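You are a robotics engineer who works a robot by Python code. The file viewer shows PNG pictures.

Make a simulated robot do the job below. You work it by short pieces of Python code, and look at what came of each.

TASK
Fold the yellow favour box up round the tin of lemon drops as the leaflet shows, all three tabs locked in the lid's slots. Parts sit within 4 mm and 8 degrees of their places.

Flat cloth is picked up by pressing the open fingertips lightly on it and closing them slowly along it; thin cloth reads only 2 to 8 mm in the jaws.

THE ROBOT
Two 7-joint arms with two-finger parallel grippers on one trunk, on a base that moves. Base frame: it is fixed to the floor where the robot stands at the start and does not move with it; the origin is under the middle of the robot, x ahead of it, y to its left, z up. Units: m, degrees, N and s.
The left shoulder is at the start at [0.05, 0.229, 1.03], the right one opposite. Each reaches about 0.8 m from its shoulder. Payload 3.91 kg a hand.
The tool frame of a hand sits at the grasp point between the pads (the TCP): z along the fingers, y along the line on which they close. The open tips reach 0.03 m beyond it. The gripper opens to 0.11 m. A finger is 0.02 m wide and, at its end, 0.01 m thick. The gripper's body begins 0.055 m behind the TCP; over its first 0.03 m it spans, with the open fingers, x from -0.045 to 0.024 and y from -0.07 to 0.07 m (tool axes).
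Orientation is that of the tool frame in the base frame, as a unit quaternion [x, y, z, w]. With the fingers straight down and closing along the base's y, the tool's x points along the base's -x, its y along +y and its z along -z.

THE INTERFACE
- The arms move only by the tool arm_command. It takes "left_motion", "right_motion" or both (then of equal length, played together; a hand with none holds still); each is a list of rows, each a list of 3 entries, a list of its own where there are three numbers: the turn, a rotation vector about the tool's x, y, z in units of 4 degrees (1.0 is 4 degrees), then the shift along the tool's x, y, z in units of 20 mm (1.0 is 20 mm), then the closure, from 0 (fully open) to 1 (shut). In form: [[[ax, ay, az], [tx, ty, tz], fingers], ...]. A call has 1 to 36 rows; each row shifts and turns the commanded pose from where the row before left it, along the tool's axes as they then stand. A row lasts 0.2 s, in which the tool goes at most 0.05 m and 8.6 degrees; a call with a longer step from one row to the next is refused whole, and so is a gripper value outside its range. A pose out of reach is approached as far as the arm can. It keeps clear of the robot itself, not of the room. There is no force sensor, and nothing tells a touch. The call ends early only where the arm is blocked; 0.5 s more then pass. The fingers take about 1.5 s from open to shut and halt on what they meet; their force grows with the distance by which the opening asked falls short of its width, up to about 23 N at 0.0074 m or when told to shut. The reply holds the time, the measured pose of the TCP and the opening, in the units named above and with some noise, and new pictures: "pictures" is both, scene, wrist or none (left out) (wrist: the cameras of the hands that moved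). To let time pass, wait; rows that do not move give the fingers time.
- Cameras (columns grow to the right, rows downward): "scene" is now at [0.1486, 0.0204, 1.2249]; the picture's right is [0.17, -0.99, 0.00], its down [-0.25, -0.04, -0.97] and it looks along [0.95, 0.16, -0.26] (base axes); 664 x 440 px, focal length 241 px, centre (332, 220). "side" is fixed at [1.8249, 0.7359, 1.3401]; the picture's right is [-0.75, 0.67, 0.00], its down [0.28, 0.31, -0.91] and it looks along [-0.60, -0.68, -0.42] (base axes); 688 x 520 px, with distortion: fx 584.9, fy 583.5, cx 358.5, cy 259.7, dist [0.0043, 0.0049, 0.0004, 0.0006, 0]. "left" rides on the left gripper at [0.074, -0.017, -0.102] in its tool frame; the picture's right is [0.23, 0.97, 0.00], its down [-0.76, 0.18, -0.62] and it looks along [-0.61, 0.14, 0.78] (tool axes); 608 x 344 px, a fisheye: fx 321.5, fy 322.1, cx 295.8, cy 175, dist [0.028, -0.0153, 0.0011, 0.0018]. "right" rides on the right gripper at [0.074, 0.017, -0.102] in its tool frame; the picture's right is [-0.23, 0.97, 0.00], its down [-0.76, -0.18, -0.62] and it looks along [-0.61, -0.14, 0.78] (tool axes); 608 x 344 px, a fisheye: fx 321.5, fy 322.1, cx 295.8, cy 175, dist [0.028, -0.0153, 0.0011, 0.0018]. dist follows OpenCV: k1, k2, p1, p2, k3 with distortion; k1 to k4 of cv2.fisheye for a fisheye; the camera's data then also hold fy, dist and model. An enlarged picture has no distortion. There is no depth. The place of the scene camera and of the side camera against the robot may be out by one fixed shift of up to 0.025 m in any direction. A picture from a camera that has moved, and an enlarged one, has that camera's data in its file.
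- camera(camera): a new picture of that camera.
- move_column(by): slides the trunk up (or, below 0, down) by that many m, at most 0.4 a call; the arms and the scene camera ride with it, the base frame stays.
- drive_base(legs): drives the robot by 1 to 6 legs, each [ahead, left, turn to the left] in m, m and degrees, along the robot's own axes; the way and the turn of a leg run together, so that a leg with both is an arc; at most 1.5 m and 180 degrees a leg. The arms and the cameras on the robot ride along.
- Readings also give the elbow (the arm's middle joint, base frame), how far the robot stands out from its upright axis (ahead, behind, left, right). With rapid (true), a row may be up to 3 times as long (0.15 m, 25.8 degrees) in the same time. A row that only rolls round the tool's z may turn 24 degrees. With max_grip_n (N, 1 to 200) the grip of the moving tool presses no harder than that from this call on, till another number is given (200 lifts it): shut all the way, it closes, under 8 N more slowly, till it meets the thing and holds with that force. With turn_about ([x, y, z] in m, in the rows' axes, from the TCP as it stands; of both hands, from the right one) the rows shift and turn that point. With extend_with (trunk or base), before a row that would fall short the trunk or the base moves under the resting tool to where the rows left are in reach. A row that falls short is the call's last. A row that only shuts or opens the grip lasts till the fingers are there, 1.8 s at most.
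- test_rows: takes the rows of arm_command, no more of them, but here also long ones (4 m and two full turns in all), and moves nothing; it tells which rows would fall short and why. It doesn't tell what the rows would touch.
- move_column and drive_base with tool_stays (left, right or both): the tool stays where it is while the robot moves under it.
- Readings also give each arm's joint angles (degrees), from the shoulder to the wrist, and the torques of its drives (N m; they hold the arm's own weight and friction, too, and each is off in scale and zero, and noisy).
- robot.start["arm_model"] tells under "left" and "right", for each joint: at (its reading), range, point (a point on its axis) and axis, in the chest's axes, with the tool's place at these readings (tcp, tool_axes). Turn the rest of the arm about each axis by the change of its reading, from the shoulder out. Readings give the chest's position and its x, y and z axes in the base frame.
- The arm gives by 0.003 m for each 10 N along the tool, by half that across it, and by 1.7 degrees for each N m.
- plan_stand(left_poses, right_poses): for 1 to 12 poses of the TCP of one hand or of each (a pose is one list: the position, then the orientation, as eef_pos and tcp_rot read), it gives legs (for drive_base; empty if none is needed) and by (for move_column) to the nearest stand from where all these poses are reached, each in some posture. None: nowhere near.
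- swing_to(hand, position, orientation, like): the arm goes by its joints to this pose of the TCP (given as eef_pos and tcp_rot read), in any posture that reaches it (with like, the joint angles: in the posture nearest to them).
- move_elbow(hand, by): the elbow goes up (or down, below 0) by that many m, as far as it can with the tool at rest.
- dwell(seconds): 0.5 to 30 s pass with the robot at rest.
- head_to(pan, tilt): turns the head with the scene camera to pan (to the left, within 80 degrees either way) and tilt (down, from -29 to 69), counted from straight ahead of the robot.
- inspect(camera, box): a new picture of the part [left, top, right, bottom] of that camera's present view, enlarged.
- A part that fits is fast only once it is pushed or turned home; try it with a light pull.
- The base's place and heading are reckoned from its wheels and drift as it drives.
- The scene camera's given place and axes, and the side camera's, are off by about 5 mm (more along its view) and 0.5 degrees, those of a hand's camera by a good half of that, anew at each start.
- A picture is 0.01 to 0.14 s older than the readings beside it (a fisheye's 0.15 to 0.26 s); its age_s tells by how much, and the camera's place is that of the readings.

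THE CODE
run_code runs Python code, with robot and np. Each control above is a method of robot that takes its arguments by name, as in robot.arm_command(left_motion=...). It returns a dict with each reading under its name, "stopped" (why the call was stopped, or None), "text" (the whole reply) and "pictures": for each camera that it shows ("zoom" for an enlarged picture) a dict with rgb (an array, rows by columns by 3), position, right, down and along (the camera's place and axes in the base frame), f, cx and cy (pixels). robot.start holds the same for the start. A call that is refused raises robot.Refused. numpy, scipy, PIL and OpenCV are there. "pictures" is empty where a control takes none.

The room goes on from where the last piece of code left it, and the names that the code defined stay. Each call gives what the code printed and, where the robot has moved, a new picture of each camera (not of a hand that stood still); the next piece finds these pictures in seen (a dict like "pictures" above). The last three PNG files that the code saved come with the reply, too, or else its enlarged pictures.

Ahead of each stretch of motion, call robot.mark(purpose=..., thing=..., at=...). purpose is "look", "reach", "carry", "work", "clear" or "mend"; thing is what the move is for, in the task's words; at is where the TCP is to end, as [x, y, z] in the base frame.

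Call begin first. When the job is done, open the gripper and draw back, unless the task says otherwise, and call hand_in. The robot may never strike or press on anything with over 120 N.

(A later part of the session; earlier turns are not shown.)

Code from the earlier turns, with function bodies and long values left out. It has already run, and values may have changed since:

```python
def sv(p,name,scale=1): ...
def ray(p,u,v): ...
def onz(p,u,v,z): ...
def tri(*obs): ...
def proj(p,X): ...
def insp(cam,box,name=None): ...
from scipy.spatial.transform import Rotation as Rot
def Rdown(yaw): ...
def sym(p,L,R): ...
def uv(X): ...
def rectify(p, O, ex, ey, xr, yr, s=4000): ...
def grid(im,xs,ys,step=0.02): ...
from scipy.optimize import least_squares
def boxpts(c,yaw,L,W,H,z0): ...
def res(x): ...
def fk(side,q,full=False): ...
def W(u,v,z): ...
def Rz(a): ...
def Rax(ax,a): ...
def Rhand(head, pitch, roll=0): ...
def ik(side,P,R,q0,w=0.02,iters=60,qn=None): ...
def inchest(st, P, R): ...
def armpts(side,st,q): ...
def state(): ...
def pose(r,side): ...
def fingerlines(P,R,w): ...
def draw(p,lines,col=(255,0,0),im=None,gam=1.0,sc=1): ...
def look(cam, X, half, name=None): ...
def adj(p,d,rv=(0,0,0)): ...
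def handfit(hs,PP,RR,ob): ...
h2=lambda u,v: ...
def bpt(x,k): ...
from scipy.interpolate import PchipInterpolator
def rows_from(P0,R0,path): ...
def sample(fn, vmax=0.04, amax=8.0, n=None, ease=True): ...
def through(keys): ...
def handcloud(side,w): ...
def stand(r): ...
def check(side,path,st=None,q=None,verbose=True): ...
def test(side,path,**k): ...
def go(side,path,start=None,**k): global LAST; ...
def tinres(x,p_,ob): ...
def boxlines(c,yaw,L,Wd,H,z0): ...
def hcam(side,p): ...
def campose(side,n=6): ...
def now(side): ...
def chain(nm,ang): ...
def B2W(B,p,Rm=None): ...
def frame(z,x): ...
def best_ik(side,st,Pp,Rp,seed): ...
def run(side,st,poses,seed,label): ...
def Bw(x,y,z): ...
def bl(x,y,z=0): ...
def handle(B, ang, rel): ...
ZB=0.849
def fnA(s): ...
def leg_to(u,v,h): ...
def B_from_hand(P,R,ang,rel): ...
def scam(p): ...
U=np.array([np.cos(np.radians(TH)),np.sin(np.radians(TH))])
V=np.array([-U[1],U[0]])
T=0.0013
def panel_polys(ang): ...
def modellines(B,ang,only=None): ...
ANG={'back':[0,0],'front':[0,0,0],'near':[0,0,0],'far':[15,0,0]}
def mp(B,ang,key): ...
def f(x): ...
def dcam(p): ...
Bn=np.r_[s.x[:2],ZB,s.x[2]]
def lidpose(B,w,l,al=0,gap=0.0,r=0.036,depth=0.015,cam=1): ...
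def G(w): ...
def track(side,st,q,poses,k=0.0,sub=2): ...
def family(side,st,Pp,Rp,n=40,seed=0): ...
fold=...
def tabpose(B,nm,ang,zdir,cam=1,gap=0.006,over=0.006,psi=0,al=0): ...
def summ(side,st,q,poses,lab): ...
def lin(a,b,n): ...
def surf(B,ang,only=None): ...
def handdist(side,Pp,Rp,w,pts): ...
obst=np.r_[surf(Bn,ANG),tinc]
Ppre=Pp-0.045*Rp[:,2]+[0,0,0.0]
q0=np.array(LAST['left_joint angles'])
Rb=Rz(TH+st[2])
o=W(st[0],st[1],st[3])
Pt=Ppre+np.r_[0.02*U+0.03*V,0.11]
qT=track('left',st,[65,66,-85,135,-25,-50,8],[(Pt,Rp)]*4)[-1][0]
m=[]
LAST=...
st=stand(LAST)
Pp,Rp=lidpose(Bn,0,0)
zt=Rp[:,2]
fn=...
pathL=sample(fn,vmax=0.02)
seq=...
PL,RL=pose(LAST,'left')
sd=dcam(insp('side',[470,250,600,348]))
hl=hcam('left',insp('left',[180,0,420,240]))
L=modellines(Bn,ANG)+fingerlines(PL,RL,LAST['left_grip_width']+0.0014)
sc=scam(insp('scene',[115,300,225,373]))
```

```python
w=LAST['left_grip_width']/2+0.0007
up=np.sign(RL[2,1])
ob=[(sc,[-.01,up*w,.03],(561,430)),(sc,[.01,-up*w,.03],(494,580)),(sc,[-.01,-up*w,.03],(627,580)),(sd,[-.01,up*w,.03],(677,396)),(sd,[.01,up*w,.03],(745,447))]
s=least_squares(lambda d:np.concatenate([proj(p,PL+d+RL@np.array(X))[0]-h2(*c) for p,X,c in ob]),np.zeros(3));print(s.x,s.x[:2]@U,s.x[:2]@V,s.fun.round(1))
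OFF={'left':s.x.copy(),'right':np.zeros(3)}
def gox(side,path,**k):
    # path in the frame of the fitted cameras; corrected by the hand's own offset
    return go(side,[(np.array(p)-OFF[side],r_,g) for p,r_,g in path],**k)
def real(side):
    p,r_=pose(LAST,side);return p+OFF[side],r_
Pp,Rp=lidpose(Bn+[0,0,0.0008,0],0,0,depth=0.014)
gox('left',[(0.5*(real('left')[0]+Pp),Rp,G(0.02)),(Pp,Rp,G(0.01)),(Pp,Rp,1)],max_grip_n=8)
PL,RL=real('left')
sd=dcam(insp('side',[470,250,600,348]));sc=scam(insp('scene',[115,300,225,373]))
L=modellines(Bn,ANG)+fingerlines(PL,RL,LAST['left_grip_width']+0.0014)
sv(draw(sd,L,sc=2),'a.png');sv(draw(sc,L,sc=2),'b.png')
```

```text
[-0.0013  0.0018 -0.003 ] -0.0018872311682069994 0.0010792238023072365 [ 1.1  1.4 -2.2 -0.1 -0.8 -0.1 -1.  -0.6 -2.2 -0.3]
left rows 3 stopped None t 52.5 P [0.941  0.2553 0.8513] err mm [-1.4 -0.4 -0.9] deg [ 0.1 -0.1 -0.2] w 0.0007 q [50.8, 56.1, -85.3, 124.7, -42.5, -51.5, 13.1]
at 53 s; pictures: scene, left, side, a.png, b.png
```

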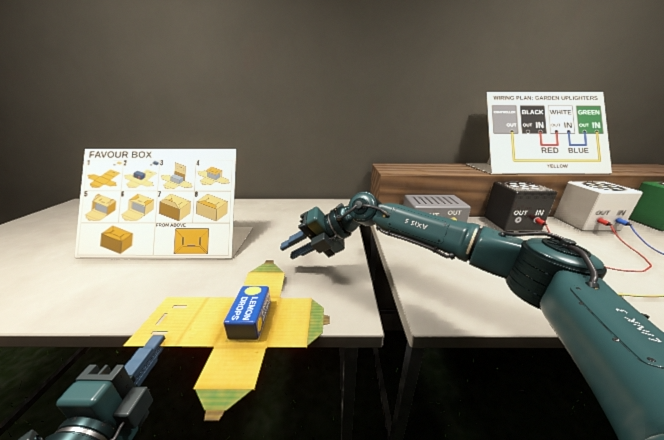

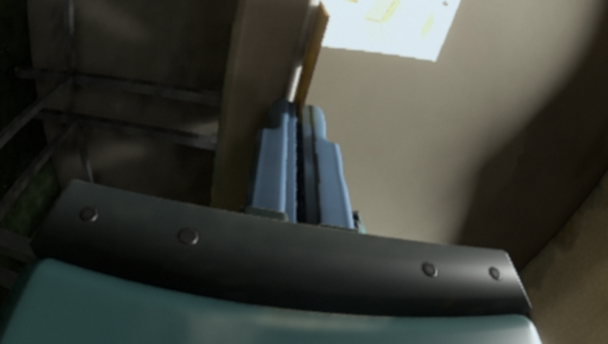

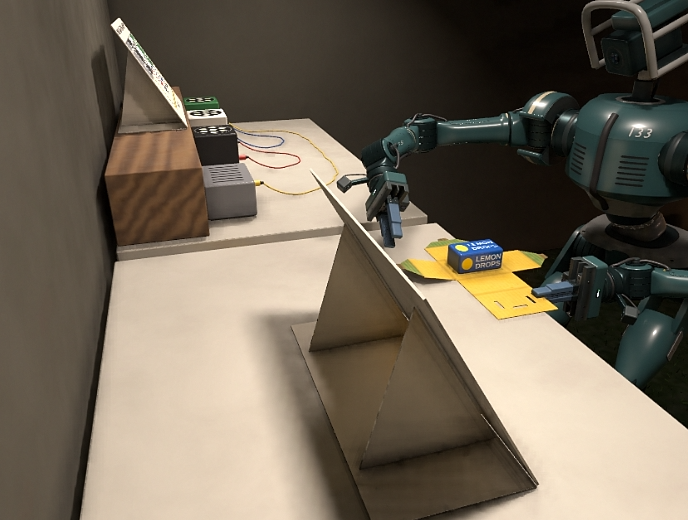

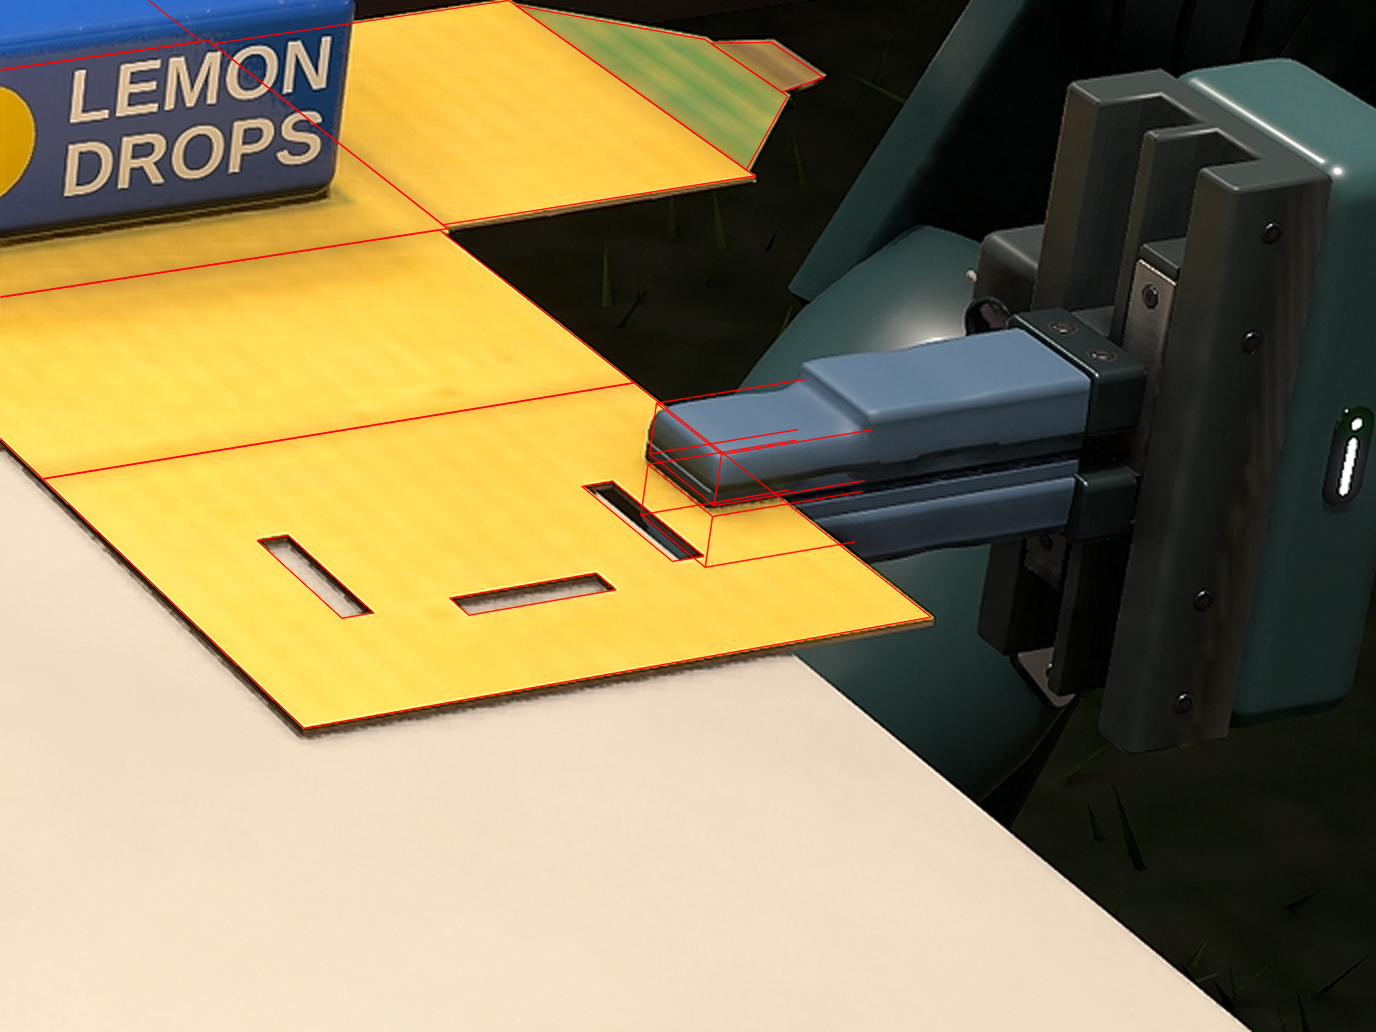

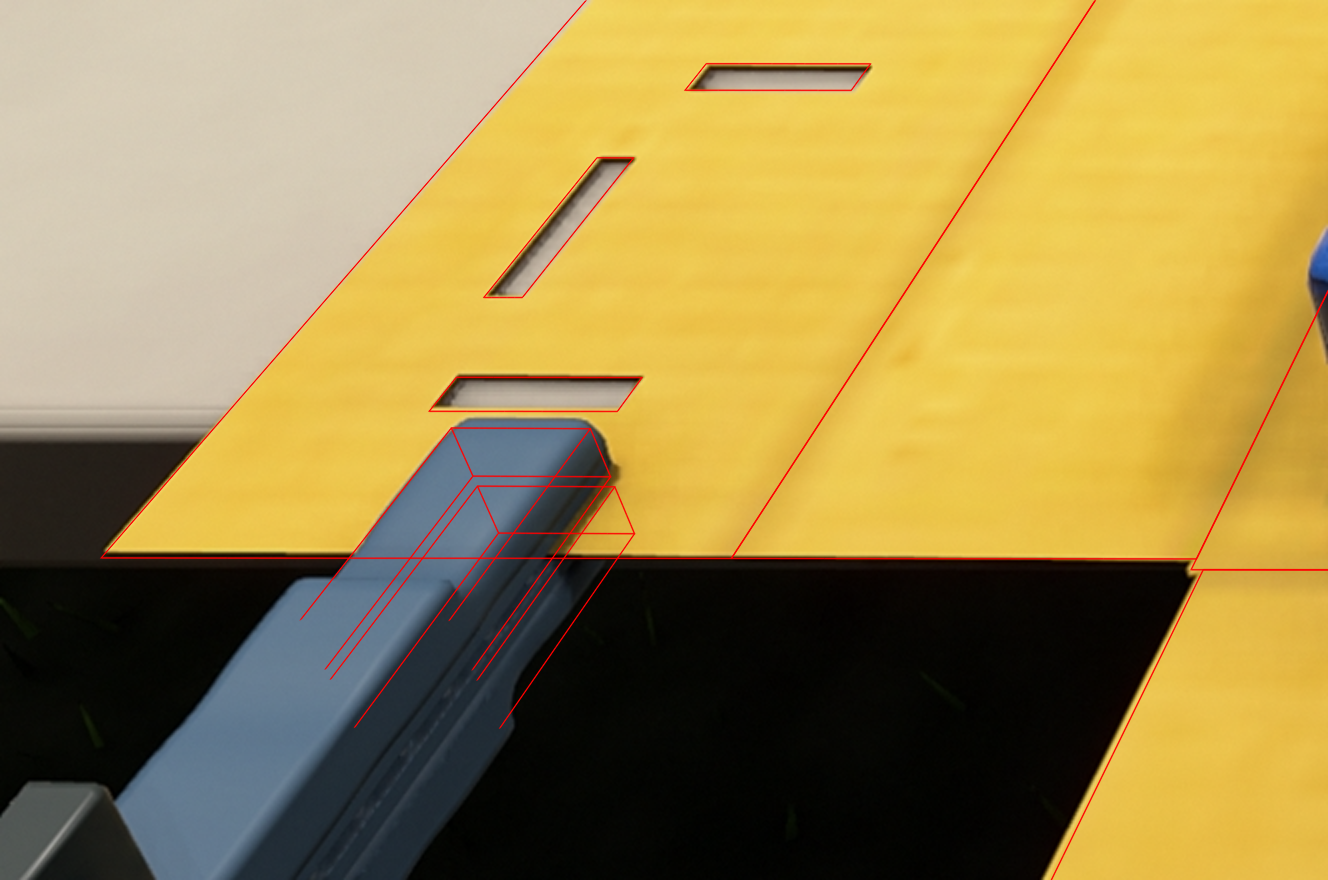

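```python
def tinlines(B): return boxlines(B[:2],B[3],.0945,.055,.0425,ZB)
def views(B,ang,sides=('left','right'),sbox=[420,180,580,301],cbox=[150,235,330,354],only=None):
    sd=dcam(insp('side',sbox));sc=scam(insp('scene',cbox));L=modellines(B,ang,only)
    for s_ in sides: L+=fingerlines(*real(s_),LAST[s_+'_grip_width']+0.0014)
    sv(draw(sd,L,sc=2),'a.png');sv(draw(sc,L,sc=2),'b.png');return sd,sc
DEP=0.0135
path=sample(lambda s:(*lidpose(Bn+[0,0,0.0006*min(1,3*s),0],109*s,0,depth=DEP),1.),amax=6.5)
robot.mark(purpose='work',thing='back wall of the favour box',at=list(path[-1][0]))
P0,R0=lidpose(Bn,0,0,depth=DEP);print(P0-PL)
gox('left',path+[path[-1]],start=(P0-OFF['left'],R0))
ANG['back']=[109,0]
sd,sc=views(Bn,ANG,sides=('left',))
```

```text
[0.0009 0.0006 0.0001]
left rows 19 stopped None t 56.5 P [0.8868 0.1343 0.9479] err mm [ 0.2  1.3 -0.2] deg [-0.2  0.2  0.2] w 0.0007 q [88.5, 29.0, -107.6, 134.3, -14.5, -87.0, -96.6]
at 57 s; pictures: scene, left, side, a.png, b.png
```

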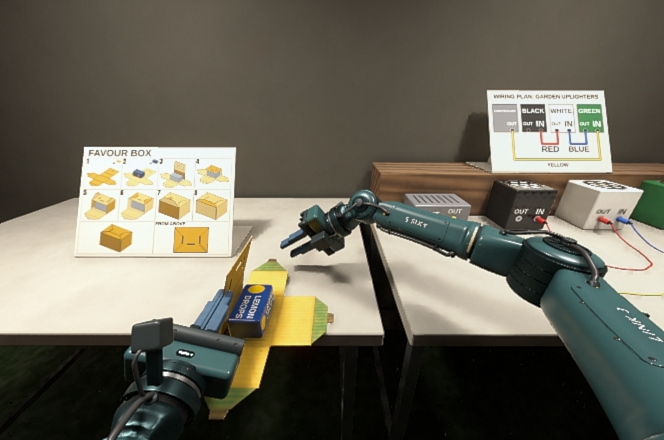

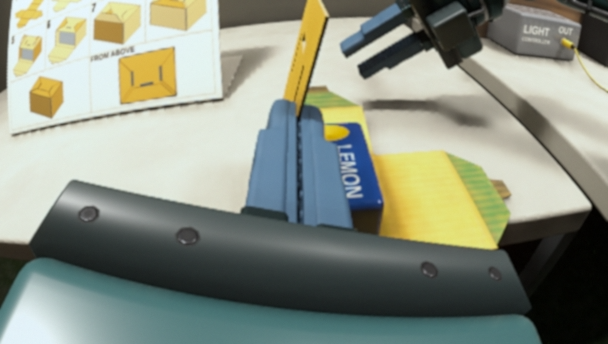

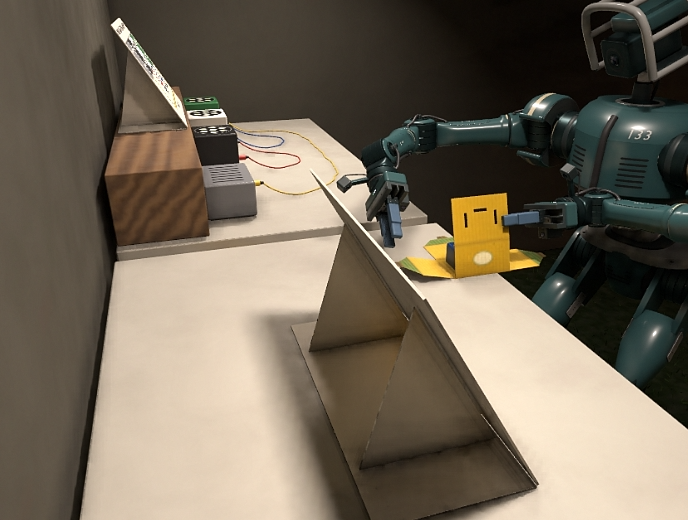

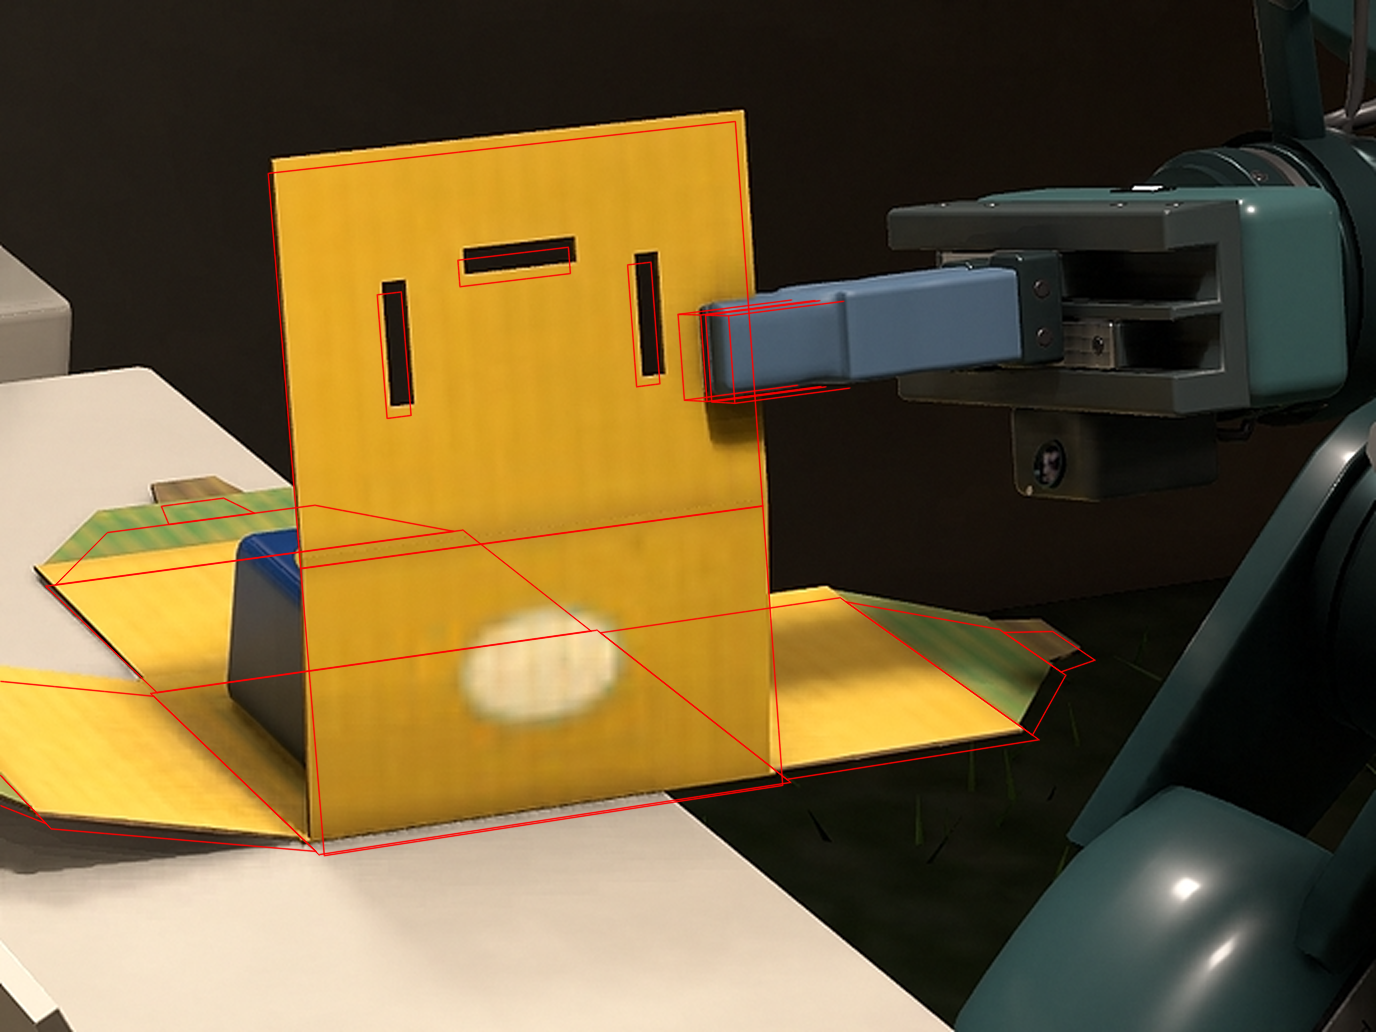

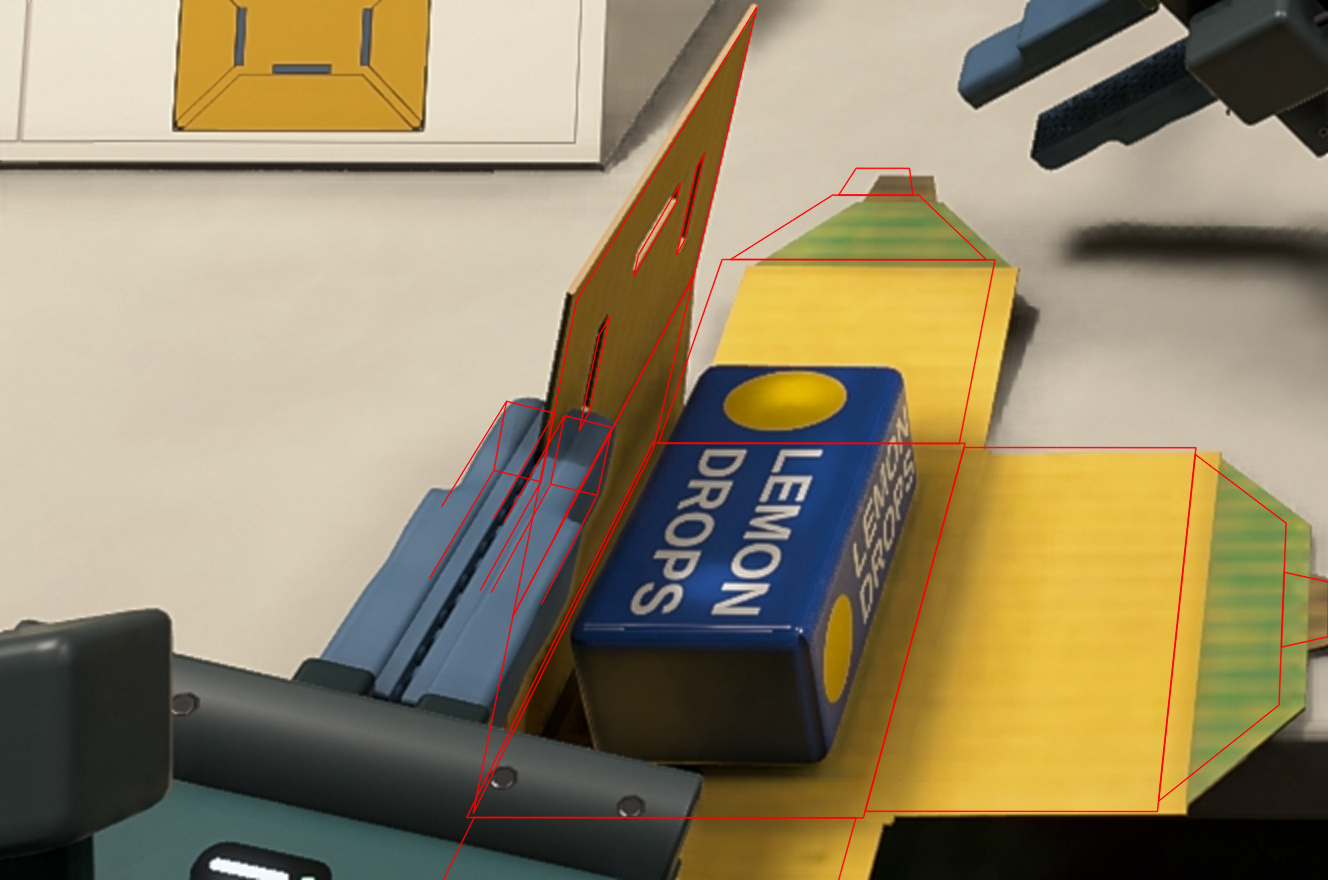

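```python
def fitstate(B,ang,obs,free,shift=0.0007,dz=False):
    # obs: list of (picture, {key:(u,v) in the 2x picture}); free: list of (chain,index)
    def unpack(x):
        an={k:list(v) for k,v in ang.items()}
        for (c,i),v in zip(free,x[4:]): an[c][i]=v
        return np.array([x[0],x[1],ZB+x[3],x[2]]),an
    n=4+len(free)
    def f(x):
        Bx,an=unpack(x[:n]);pp=panel_polys(an);o=[]
        for j,(p,ob) in enumerate(obs):
            d=x[n+3*j:n+3*j+3];pj=adj(p,d)
            o+=[(proj(pj,[B2W(Bx,pp[k[0]][k[1]]) for k in ob])-np.array([h2(*c) for c in ob.values()])).ravel(),d/shift]
        return np.r_[np.concatenate(o),x[3]/(0.002 if dz else 0.0001)]
    s=least_squares(f,np.r_[B[0],B[1],B[3],0,[ang[c][i] for c,i in free],np.zeros(3*len(obs))],x_scale=np.r_[.001,.001,1,.001,np.ones(len(free)),np.ones(3*len(obs))*.001])
    Bx,an=unpack(s.x[:n]);print('B',Bx,'uv',uv(Bx[:3]),{k:np.round(v,1).tolist() for k,v in an.items()},'maxres',np.abs(s.fun).max().round(1),'shifts',(s.x[n:]*1000).round(1));return Bx,an
Bn,ANG=fitstate(Bn,ANG,[(sd,{('back1',2):(271,158),('back1',1):(742,110),('base',1):(306,839),('near0',2):(1024,729),('near0',1):(830,587),('front0',1):(34,568)}),
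 (sc,{('far0',1):(747,267),('far0',2):(1019,268),('front0',1):(1221,452),('front0',2):(1186,814),('base',3):(892,824),('back1',2):(757,8),('back1',1):(571,295)})],[('back',0),('back',1),('far',0)],dz=True)
PL,RL=real('left');print(lidpose(Bn,*ANG['back'],depth=DEP)[0]-PL)
```

```text
B [ 0.9461  0.0864  0.8488 65.5007] uv [0.0366 0.2375 0.8488] {'back': [104.0, 3.9], 'front': [0, 0, 0], 'near': [0.2, 0.0, 0.0], 'far': [11.4, 0.6, 0.0]} maxres 2.4 shifts [ 0.  -0.1 -0.8 -0.   0.1  0.9]
[-0.0005 -0.0015  0.0013]
at 57 s; pictures: none, as the robot has not moved
```

```python
pi=PchipInterpolator([0,0.35,1],np.array([[*ANG['back'],0],[109.5,28,-0.0006],[88,68,-0.001]]))
def fn(s):
    w,l,dz=pi(s);return (*lidpose(Bn+[0,0,dz,0],w,l,depth=DEP),1.)
path=sample(fn,vmax=0.008,amax=6)
obst=np.r_[surf(Bn,ANG,['near','front']),np.array([B2W(Bn,np.array([x,y,z])) for x in np.linspace(-.0275,.0275,12) for y in np.linspace(-.047,.047,20) for z in(0.02,0.0425)])]
print([min(handdist('left',p,r_,0.001,obst).values()) for p,r_,g in path])
robot.mark(purpose='work',thing='lid of the favour box',at=list(path[-1][0]))
P0,R0=lidpose(Bn,*ANG['back'],depth=DEP)
gox('left',path+[path[-1]],start=(P0-OFF['left'],R0))
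ANG['back']=[88,68]
sd,sc=views(Bn,ANG,sides=('left',),cbox=[160,235,340,354])
```

```text
[40.7, 38.1, 34.1, 27.1, 20.6, 14.7, 9.7, 5.8, 4.2, 4.4, 4.6]
left rows 12 stopped None t 59.0 P [0.8863 0.1275 0.9308] err mm [ 1.5 -1.9  0.3] deg [ 1.3 -0.5  0.3] w 0.0007 q [101.3, 20.5, -123.5, 132.4, -11.6, -91.6, -128.6]
at 59 s; pictures: scene, left, side, a.png, b.png
```

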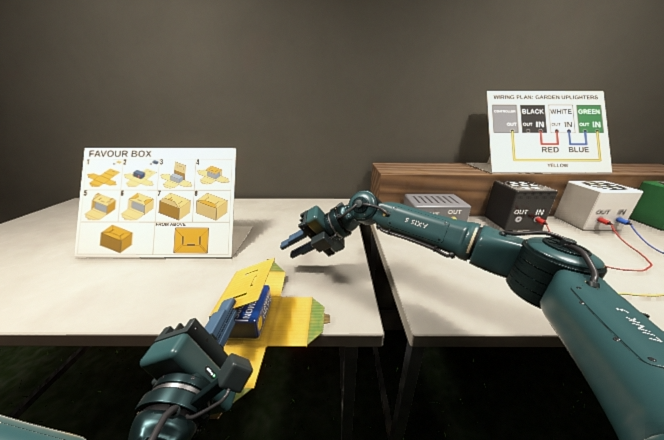

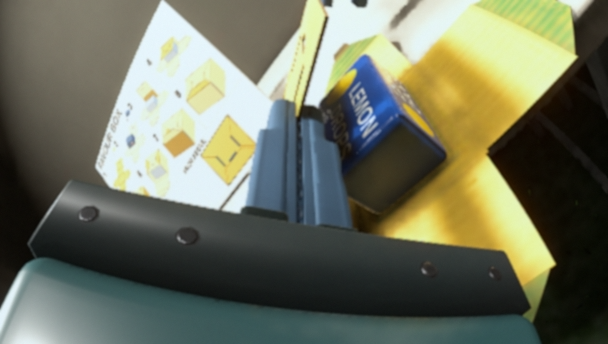

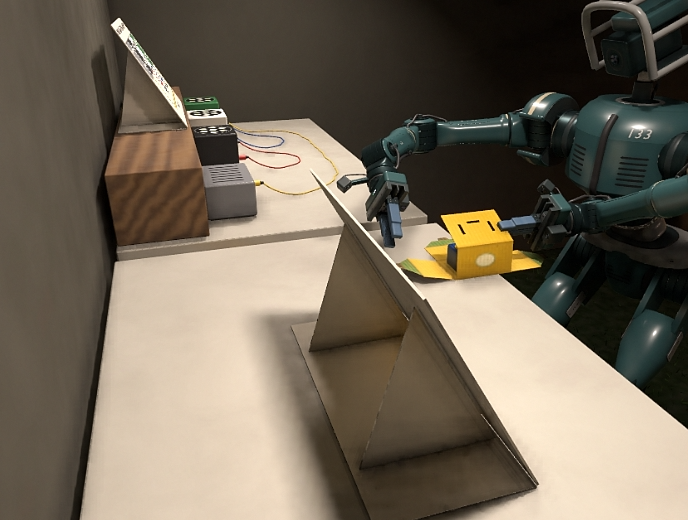

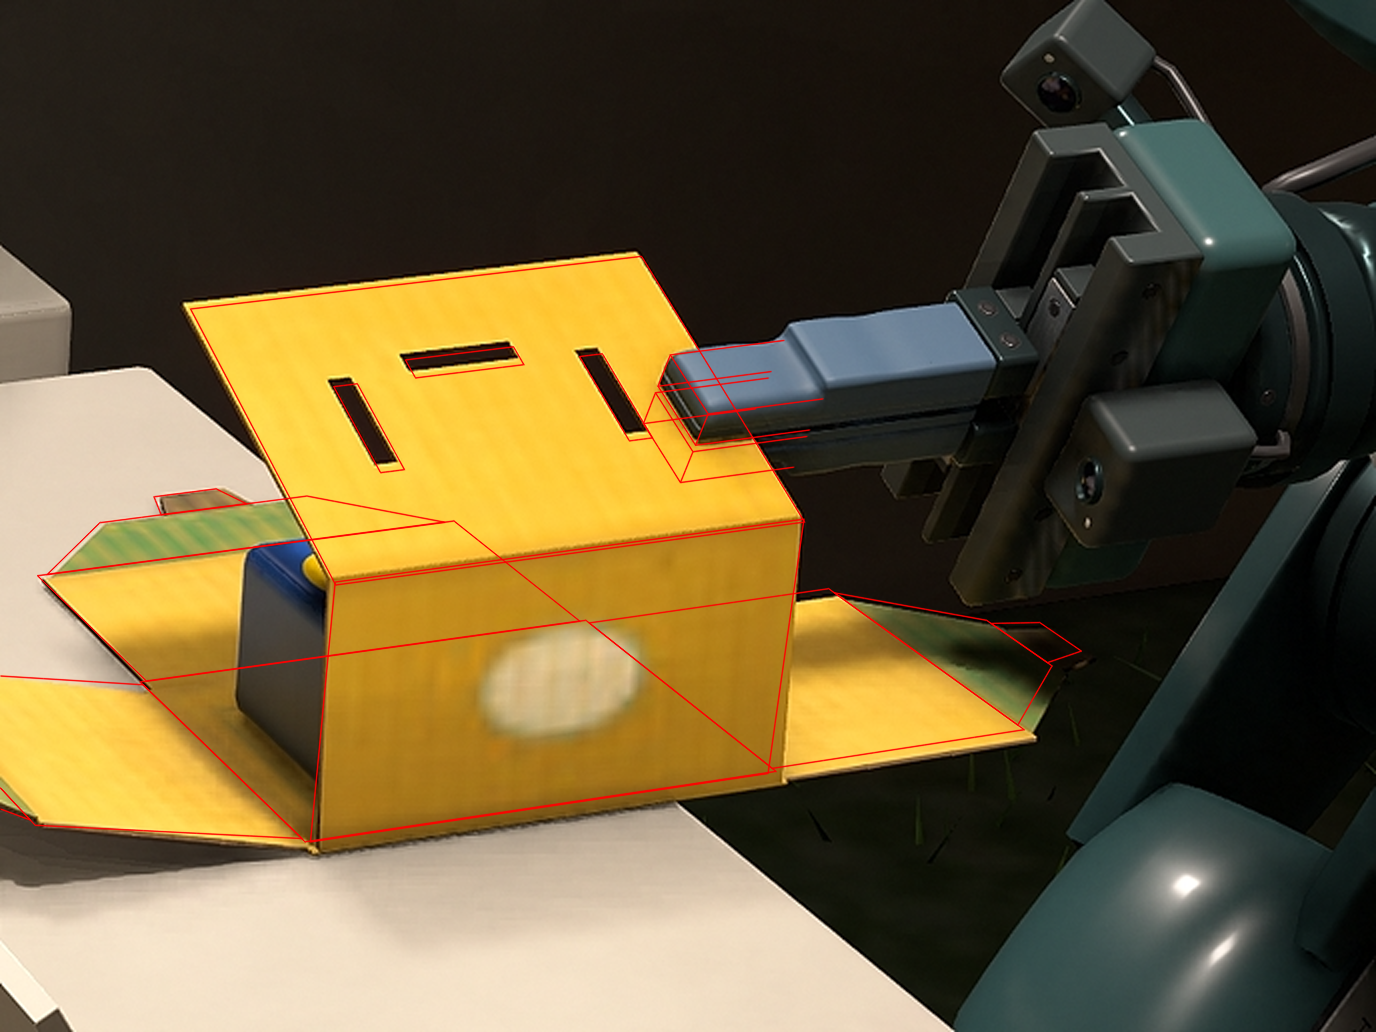

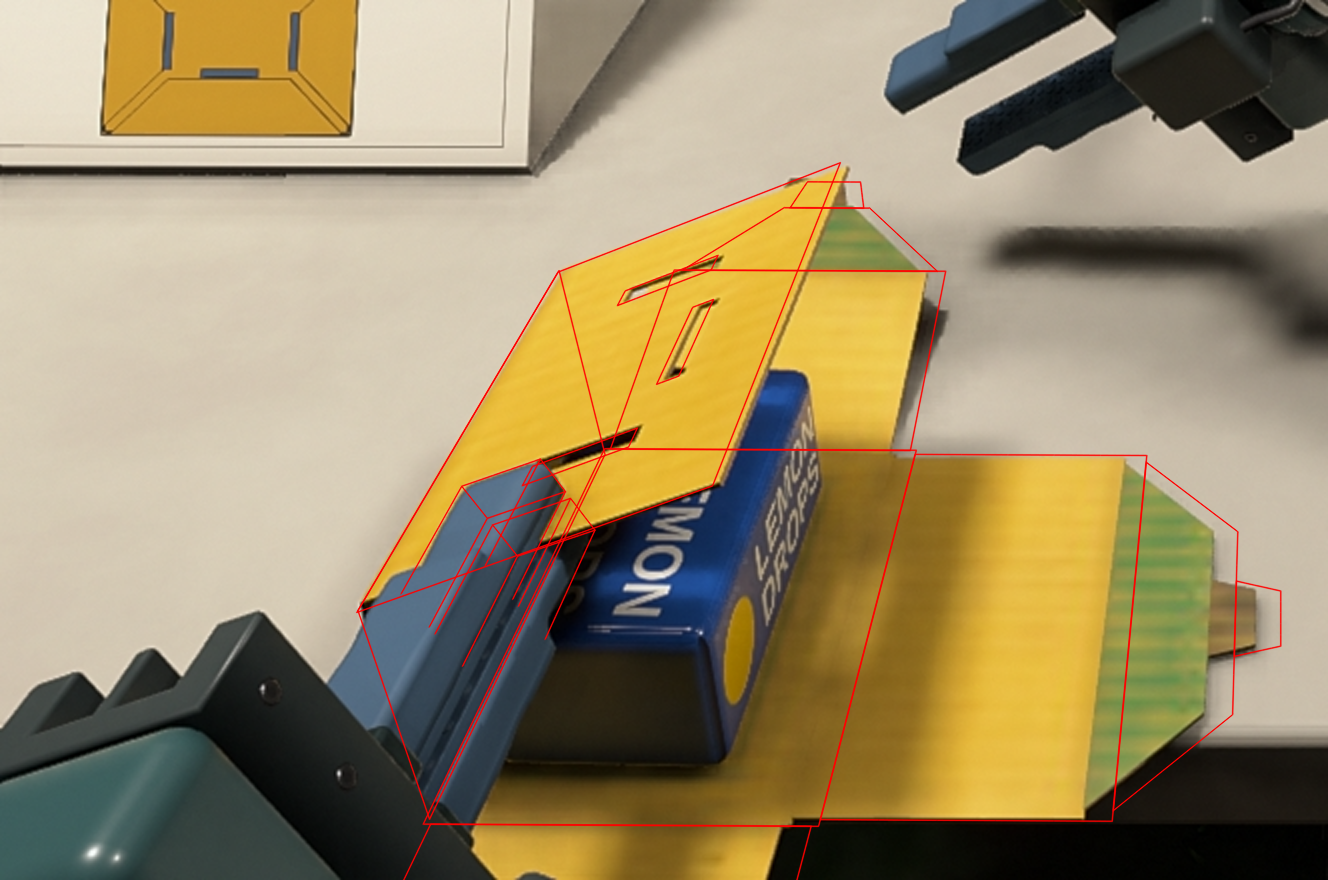

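```python
Bn,ANG=fitstate(Bn,ANG,[(sd,{('back1',2):(184,304),('back1',1):(637,253),('base',1):(310,851),('near0',2):(1035,737),('near0',1):(836,597),('front0',1):(43,579),('back0',2):(333,583),('back0',1):(801,519)}),
 (sc,{('far0',2):(927,270),('front0',1):(1124,458),('front0',2):(1084,817),('base',3):(792,826),('back1',2):(848,168),('back1',1):(720,484)})],[('back',0),('back',1),('far',0)],dz=True)
PL,RL=real('left');Pm,Rm=lidpose(Bn,*ANG['back'],depth=DEP);print(Pm-PL,Rot.from_matrix(RL@Rm.T).as_rotvec(degrees=True))
Pn,Rn=now('left');print(Pm-Pn-OFF['left'],Rot.from_matrix(Rn@Rm.T).as_rotvec(degrees=True))
```

```text
B [ 0.9494  0.0915  0.8485 65.4845] uv [0.0376 0.2435 0.8485] {'back': [94.1, 62.0], 'front': [0, 0, 0], 'near': [0.2, 0.0, 0.0], 'far': [12.0, 0.6, 0.0]} maxres 2.0 shifts [ 0.2  0.  -0.7 -0.2 -0.   0.8]
[-0.001   0.0006  0.0002] [ 1.1803 -0.4184  0.3609]
[-0.0007 -0.0022 -0.0014] [ 1.2111 -0.4284  0.2744]
at 59 s; pictures: none, as the robot has not moved
```

```python
w0,l0=ANG['back'];GAP=0.0085
pi=PchipInterpolator([0,0.15,0.45,1],np.array([[w0,l0,0,T],[w0-1,l0+3,6,GAP],[87,85,18,GAP],[77,114,20,GAP]]))
def fn(s):
    w,l,al,g=pi(s);return (*lidpose(Bn,w,l,al,g,depth=DEP+0.001*al/20),G(GAP))
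path=sample(fn,vmax=0.007,amax=5)
tinp=np.array([B2W(Bn,np.array([x,y,z])) for x in np.linspace(-.0275,.0275,12) for y in np.linspace(-.047,.047,20) for z in(0.03,0.0425)])
obst=np.r_[surf(Bn,ANG,['near','front']),tinp]
for p,r_,g in path: print(handdist('left',p,r_,GAP,obst))
print('lid tip z',chain('back',[77,114])[0][2])
test('left',[(p-OFF['left'],r_,g) for p,r_,g in path])
```

```text
{'body': 6.7, 'cam': 110.6, 'f+': 17.4, 'f-': 34.9}
{'body': 10.6, 'cam': 114.1, 'f+': 14.9, 'f-': 32.7}
{'body': 14.9, 'cam': 116.5, 'f+': 13.6, 'f-': 31.5}
{'body': 18.7, 'cam': 117.5, 'f+': 12.2, 'f-': 30.0}
{'body': 22.3, 'cam': 116.7, 'f+': 10.5, 'f-': 28.1}
{'body': 24.0, 'cam': 112.2, 'f+': 8.4, 'f-': 26.0}
{'body': 23.2, 'cam': 105.6, 'f+': 6.4, 'f-': 23.5}
{'body': 19.4, 'cam': 98.2, 'f+': 4.1, 'f-': 19.7}
{'body': 14.8, 'cam': 89.8, 'f+': 2.8, 'f-': 15.2}
{'body': 12.2, 'cam': 85.1, 'f+': 1.9, 'f-': 13.2}
lid tip z [-0.0272  0.      0.0464]
every row is in reach
at 59 s; pictures: scene, side
```

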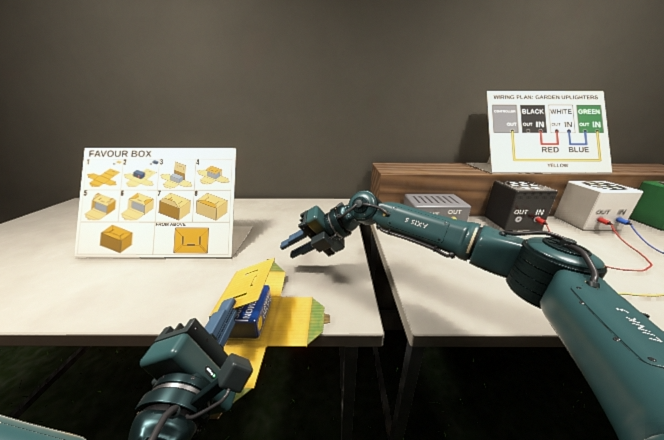

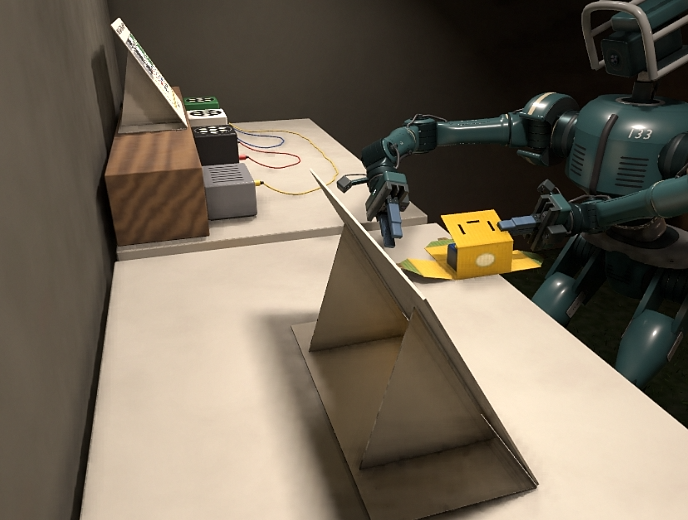

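```python
GAP=0.0098
pi=PchipInterpolator([0,0.15,0.45,1],np.array([[w0,l0,0,T],[w0-1,l0+3,6,GAP],[87,85,20,GAP],[77,113,27,GAP]]))
def fn(s):
    w,l,al,g=pi(s);return (*lidpose(Bn,w,l,al,g,depth=DEP),G(GAP))
path=sample(fn,vmax=0.007,amax=5)
print([min(handdist('left',p,r_,GAP,obst).values()) for p,r_,g in path]);test('left',[(p-OFF['left'],r_,g) for p,r_,g in path])
robot.mark(purpose='work',thing='lid of the favour box',at=list(path[-1][0]))
P0,R0=lidpose(Bn,w0,l0,depth=DEP);R0=Rax([*U,0],1.0)@R0
gox('left',path+[path[-1]],start=(P0-OFF['left'],R0))
ANG['back']=[77,113]
sd,sc=views(Bn,ANG,sides=('left',),cbox=[160,235,340,354])
```

```text
[6.3, 9.5, 12.8, 11.8, 10.6, 9.8, 8.6, 7.8, 6.9, 5.7, 4.7]
every row is in reach
left rows 12 stopped None t 61.5 P [0.8922 0.1425 0.9205] err mm [-0.6  1.1  2.2] deg [ 0.  -0.7  0.1] w 0.0105 q [123.0, 17.0, -125.6, 132.0, 29.7, -71.4, -157.5]
at 62 s; pictures: scene, left, side, a.png, b.png
```

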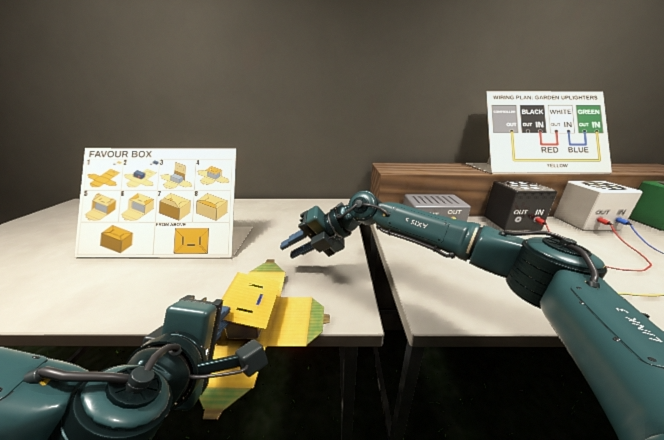

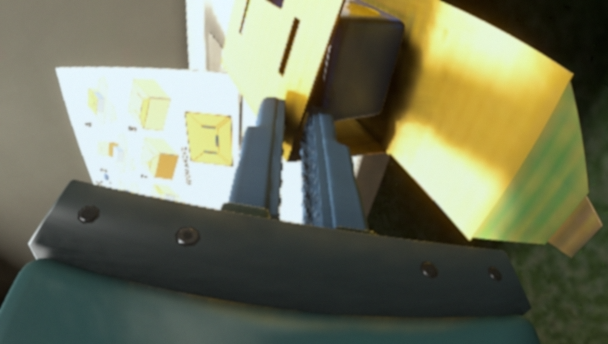

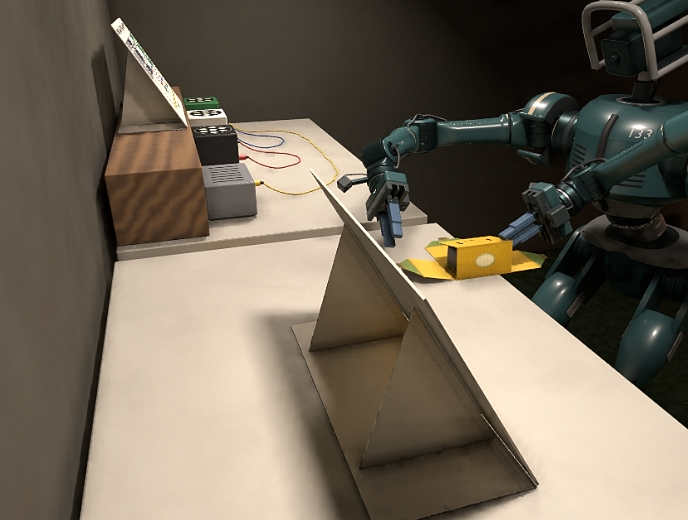

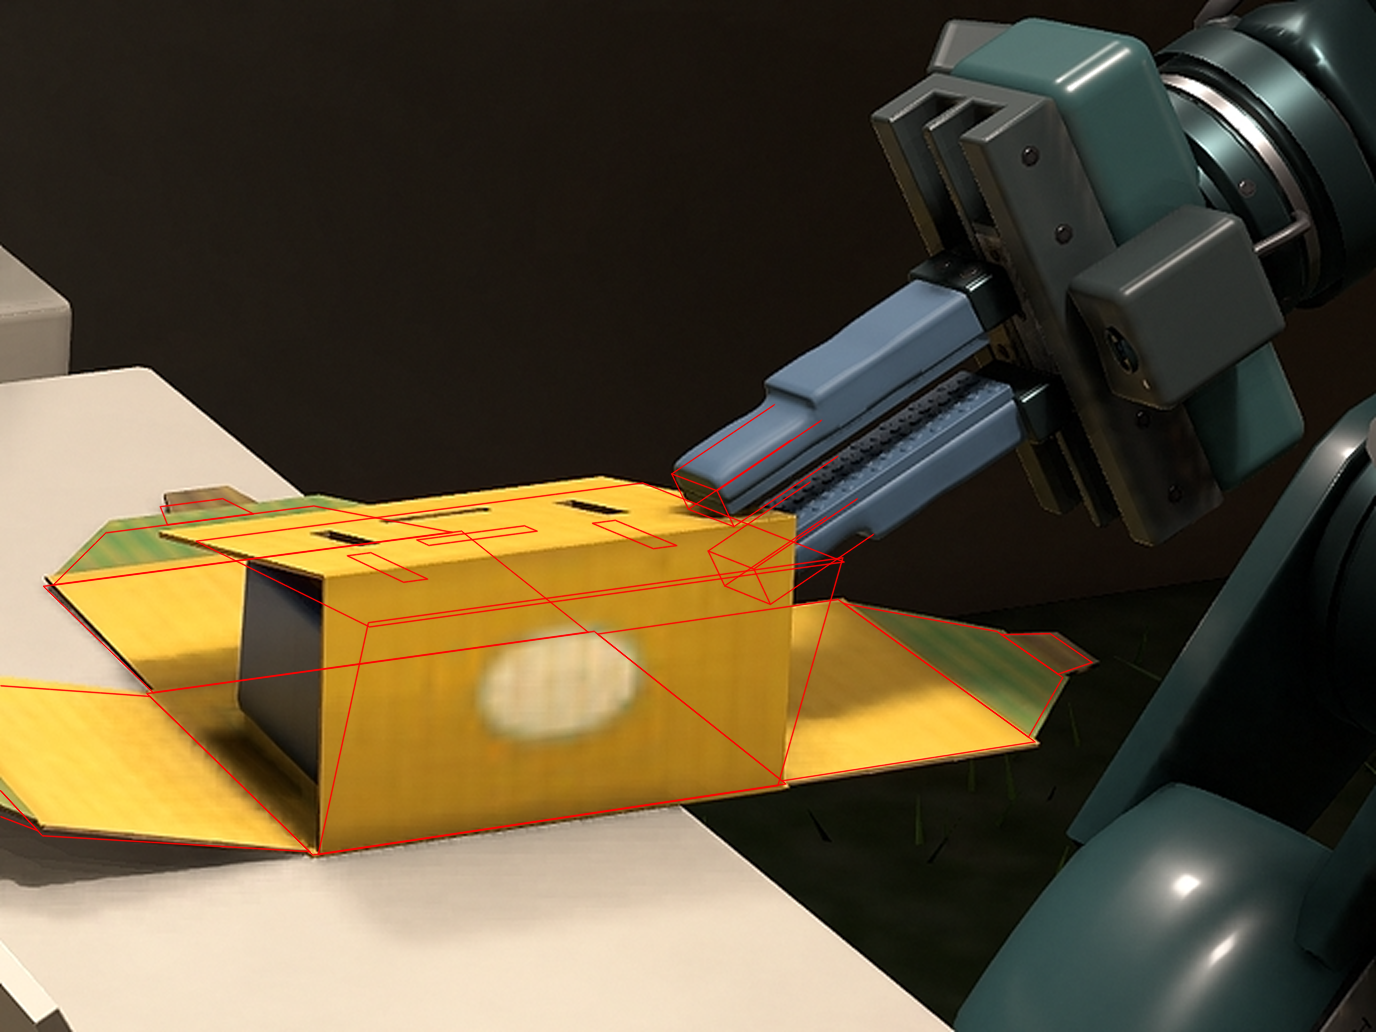

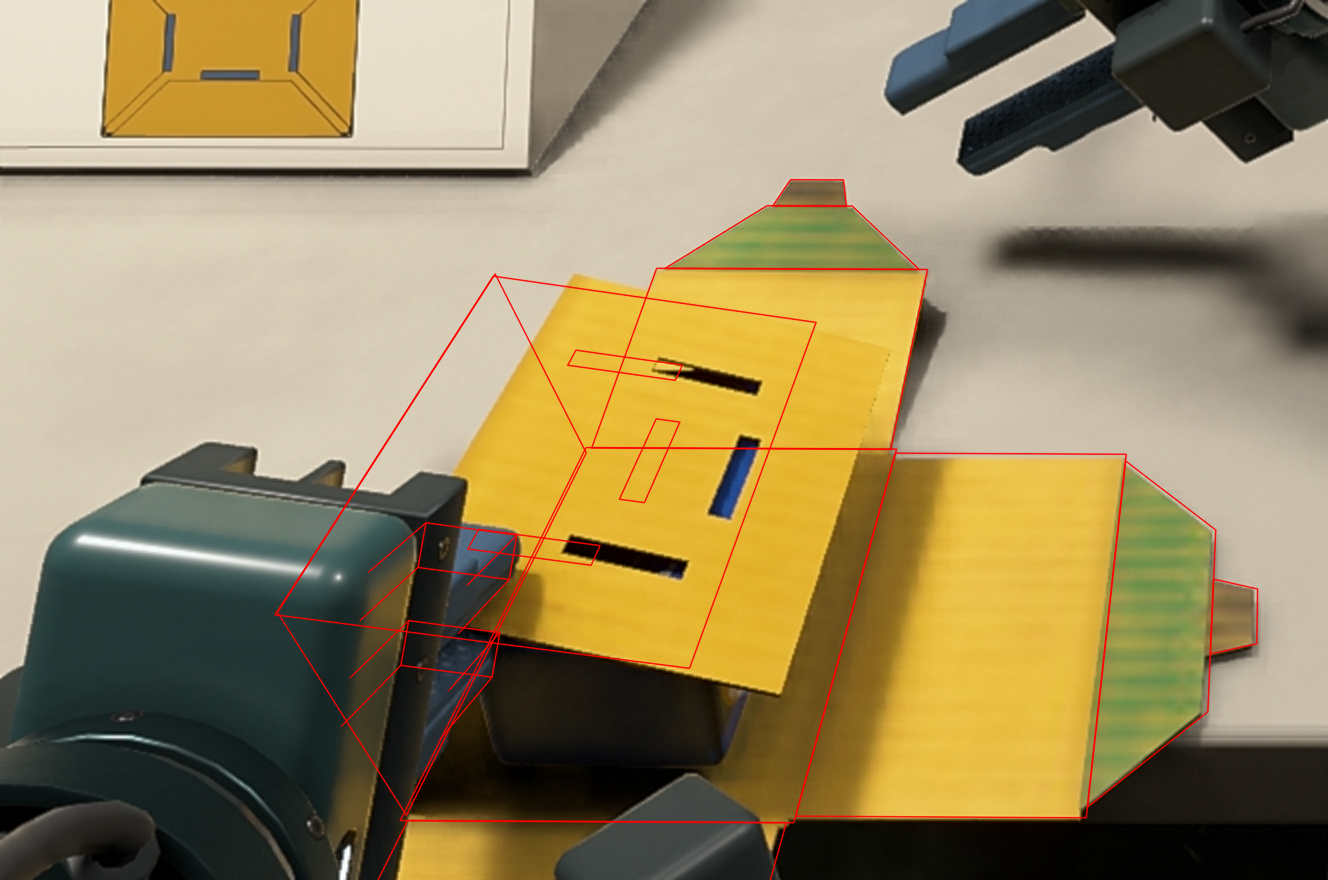

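```python
ANG['back']=[96,100]
Bn,ANG=fitstate(Bn,ANG,[(sd,{('back1',2):(160,535),('back1',1):(604,478),('base',1):(314,854),('near0',2):(1039,741),('near0',1):(841,600),('front0',1):(44,578),('back0',2):(325,578),('back0',1):(795,516)}),
 (sc,{('far0',2):(927,270),('far0',1):(657,269),('front0',1):(1124,458),('front0',2):(1084,817),('base',3):(793,824),('back1',2):(890,350),('back1',1):(780,693),('back0',2):(575,274)})],[('back',0),('back',1),('far',0)],dz=True)
PL,RL=real('left')
def inB(X,B=None):
    B=Bn if B is None else B
    return ((np.atleast_2d(X)-B[:3])@Rz(B[3])*1000).round(1)
w=LAST['left_grip_width']/2
print(chain('back',ANG['back'])[0]);print(inB([PL+RL@np.array([x,y,.03]) for y in(-w,w,w+.01) for x in(-.01,.01)]))
print(LAST['left_joint torques'])
hl=hcam('left',insp('left',[200,0,440,240]));sv(hl,'c.png',2)
```

```text
B [ 0.9497  0.0919  0.8484 65.3001] uv [0.0376 0.2439 0.8484] {'back': [96.2, 99.5], 'front': [0, 0, 0], 'near': [0.2, 0.0, 0.0], 'far': [12.3, 0.6, 0.0]} maxres 2.9 shifts [ 0.2 -0.2 -0.8 -0.2  0.2  0.9]
[array([ 0.0454,  0.    , -0.0006]), array([0.0383, 0.    , 0.0647]), array([-0.0474,  0.    ,  0.0406])]
[[34.6 46.1 62.5]
 [14.9 46.  58.9]
 [36.3 50.8 53.2]
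 [16.6 50.7 49.6]
 [37.9 55.2 44.4]
 [18.2 55.1 40.8]]
[7.06, -0.34, 1.21, -1.01, 0.51, 0.05, -0.08]
at 62 s; pictures: c.png
```

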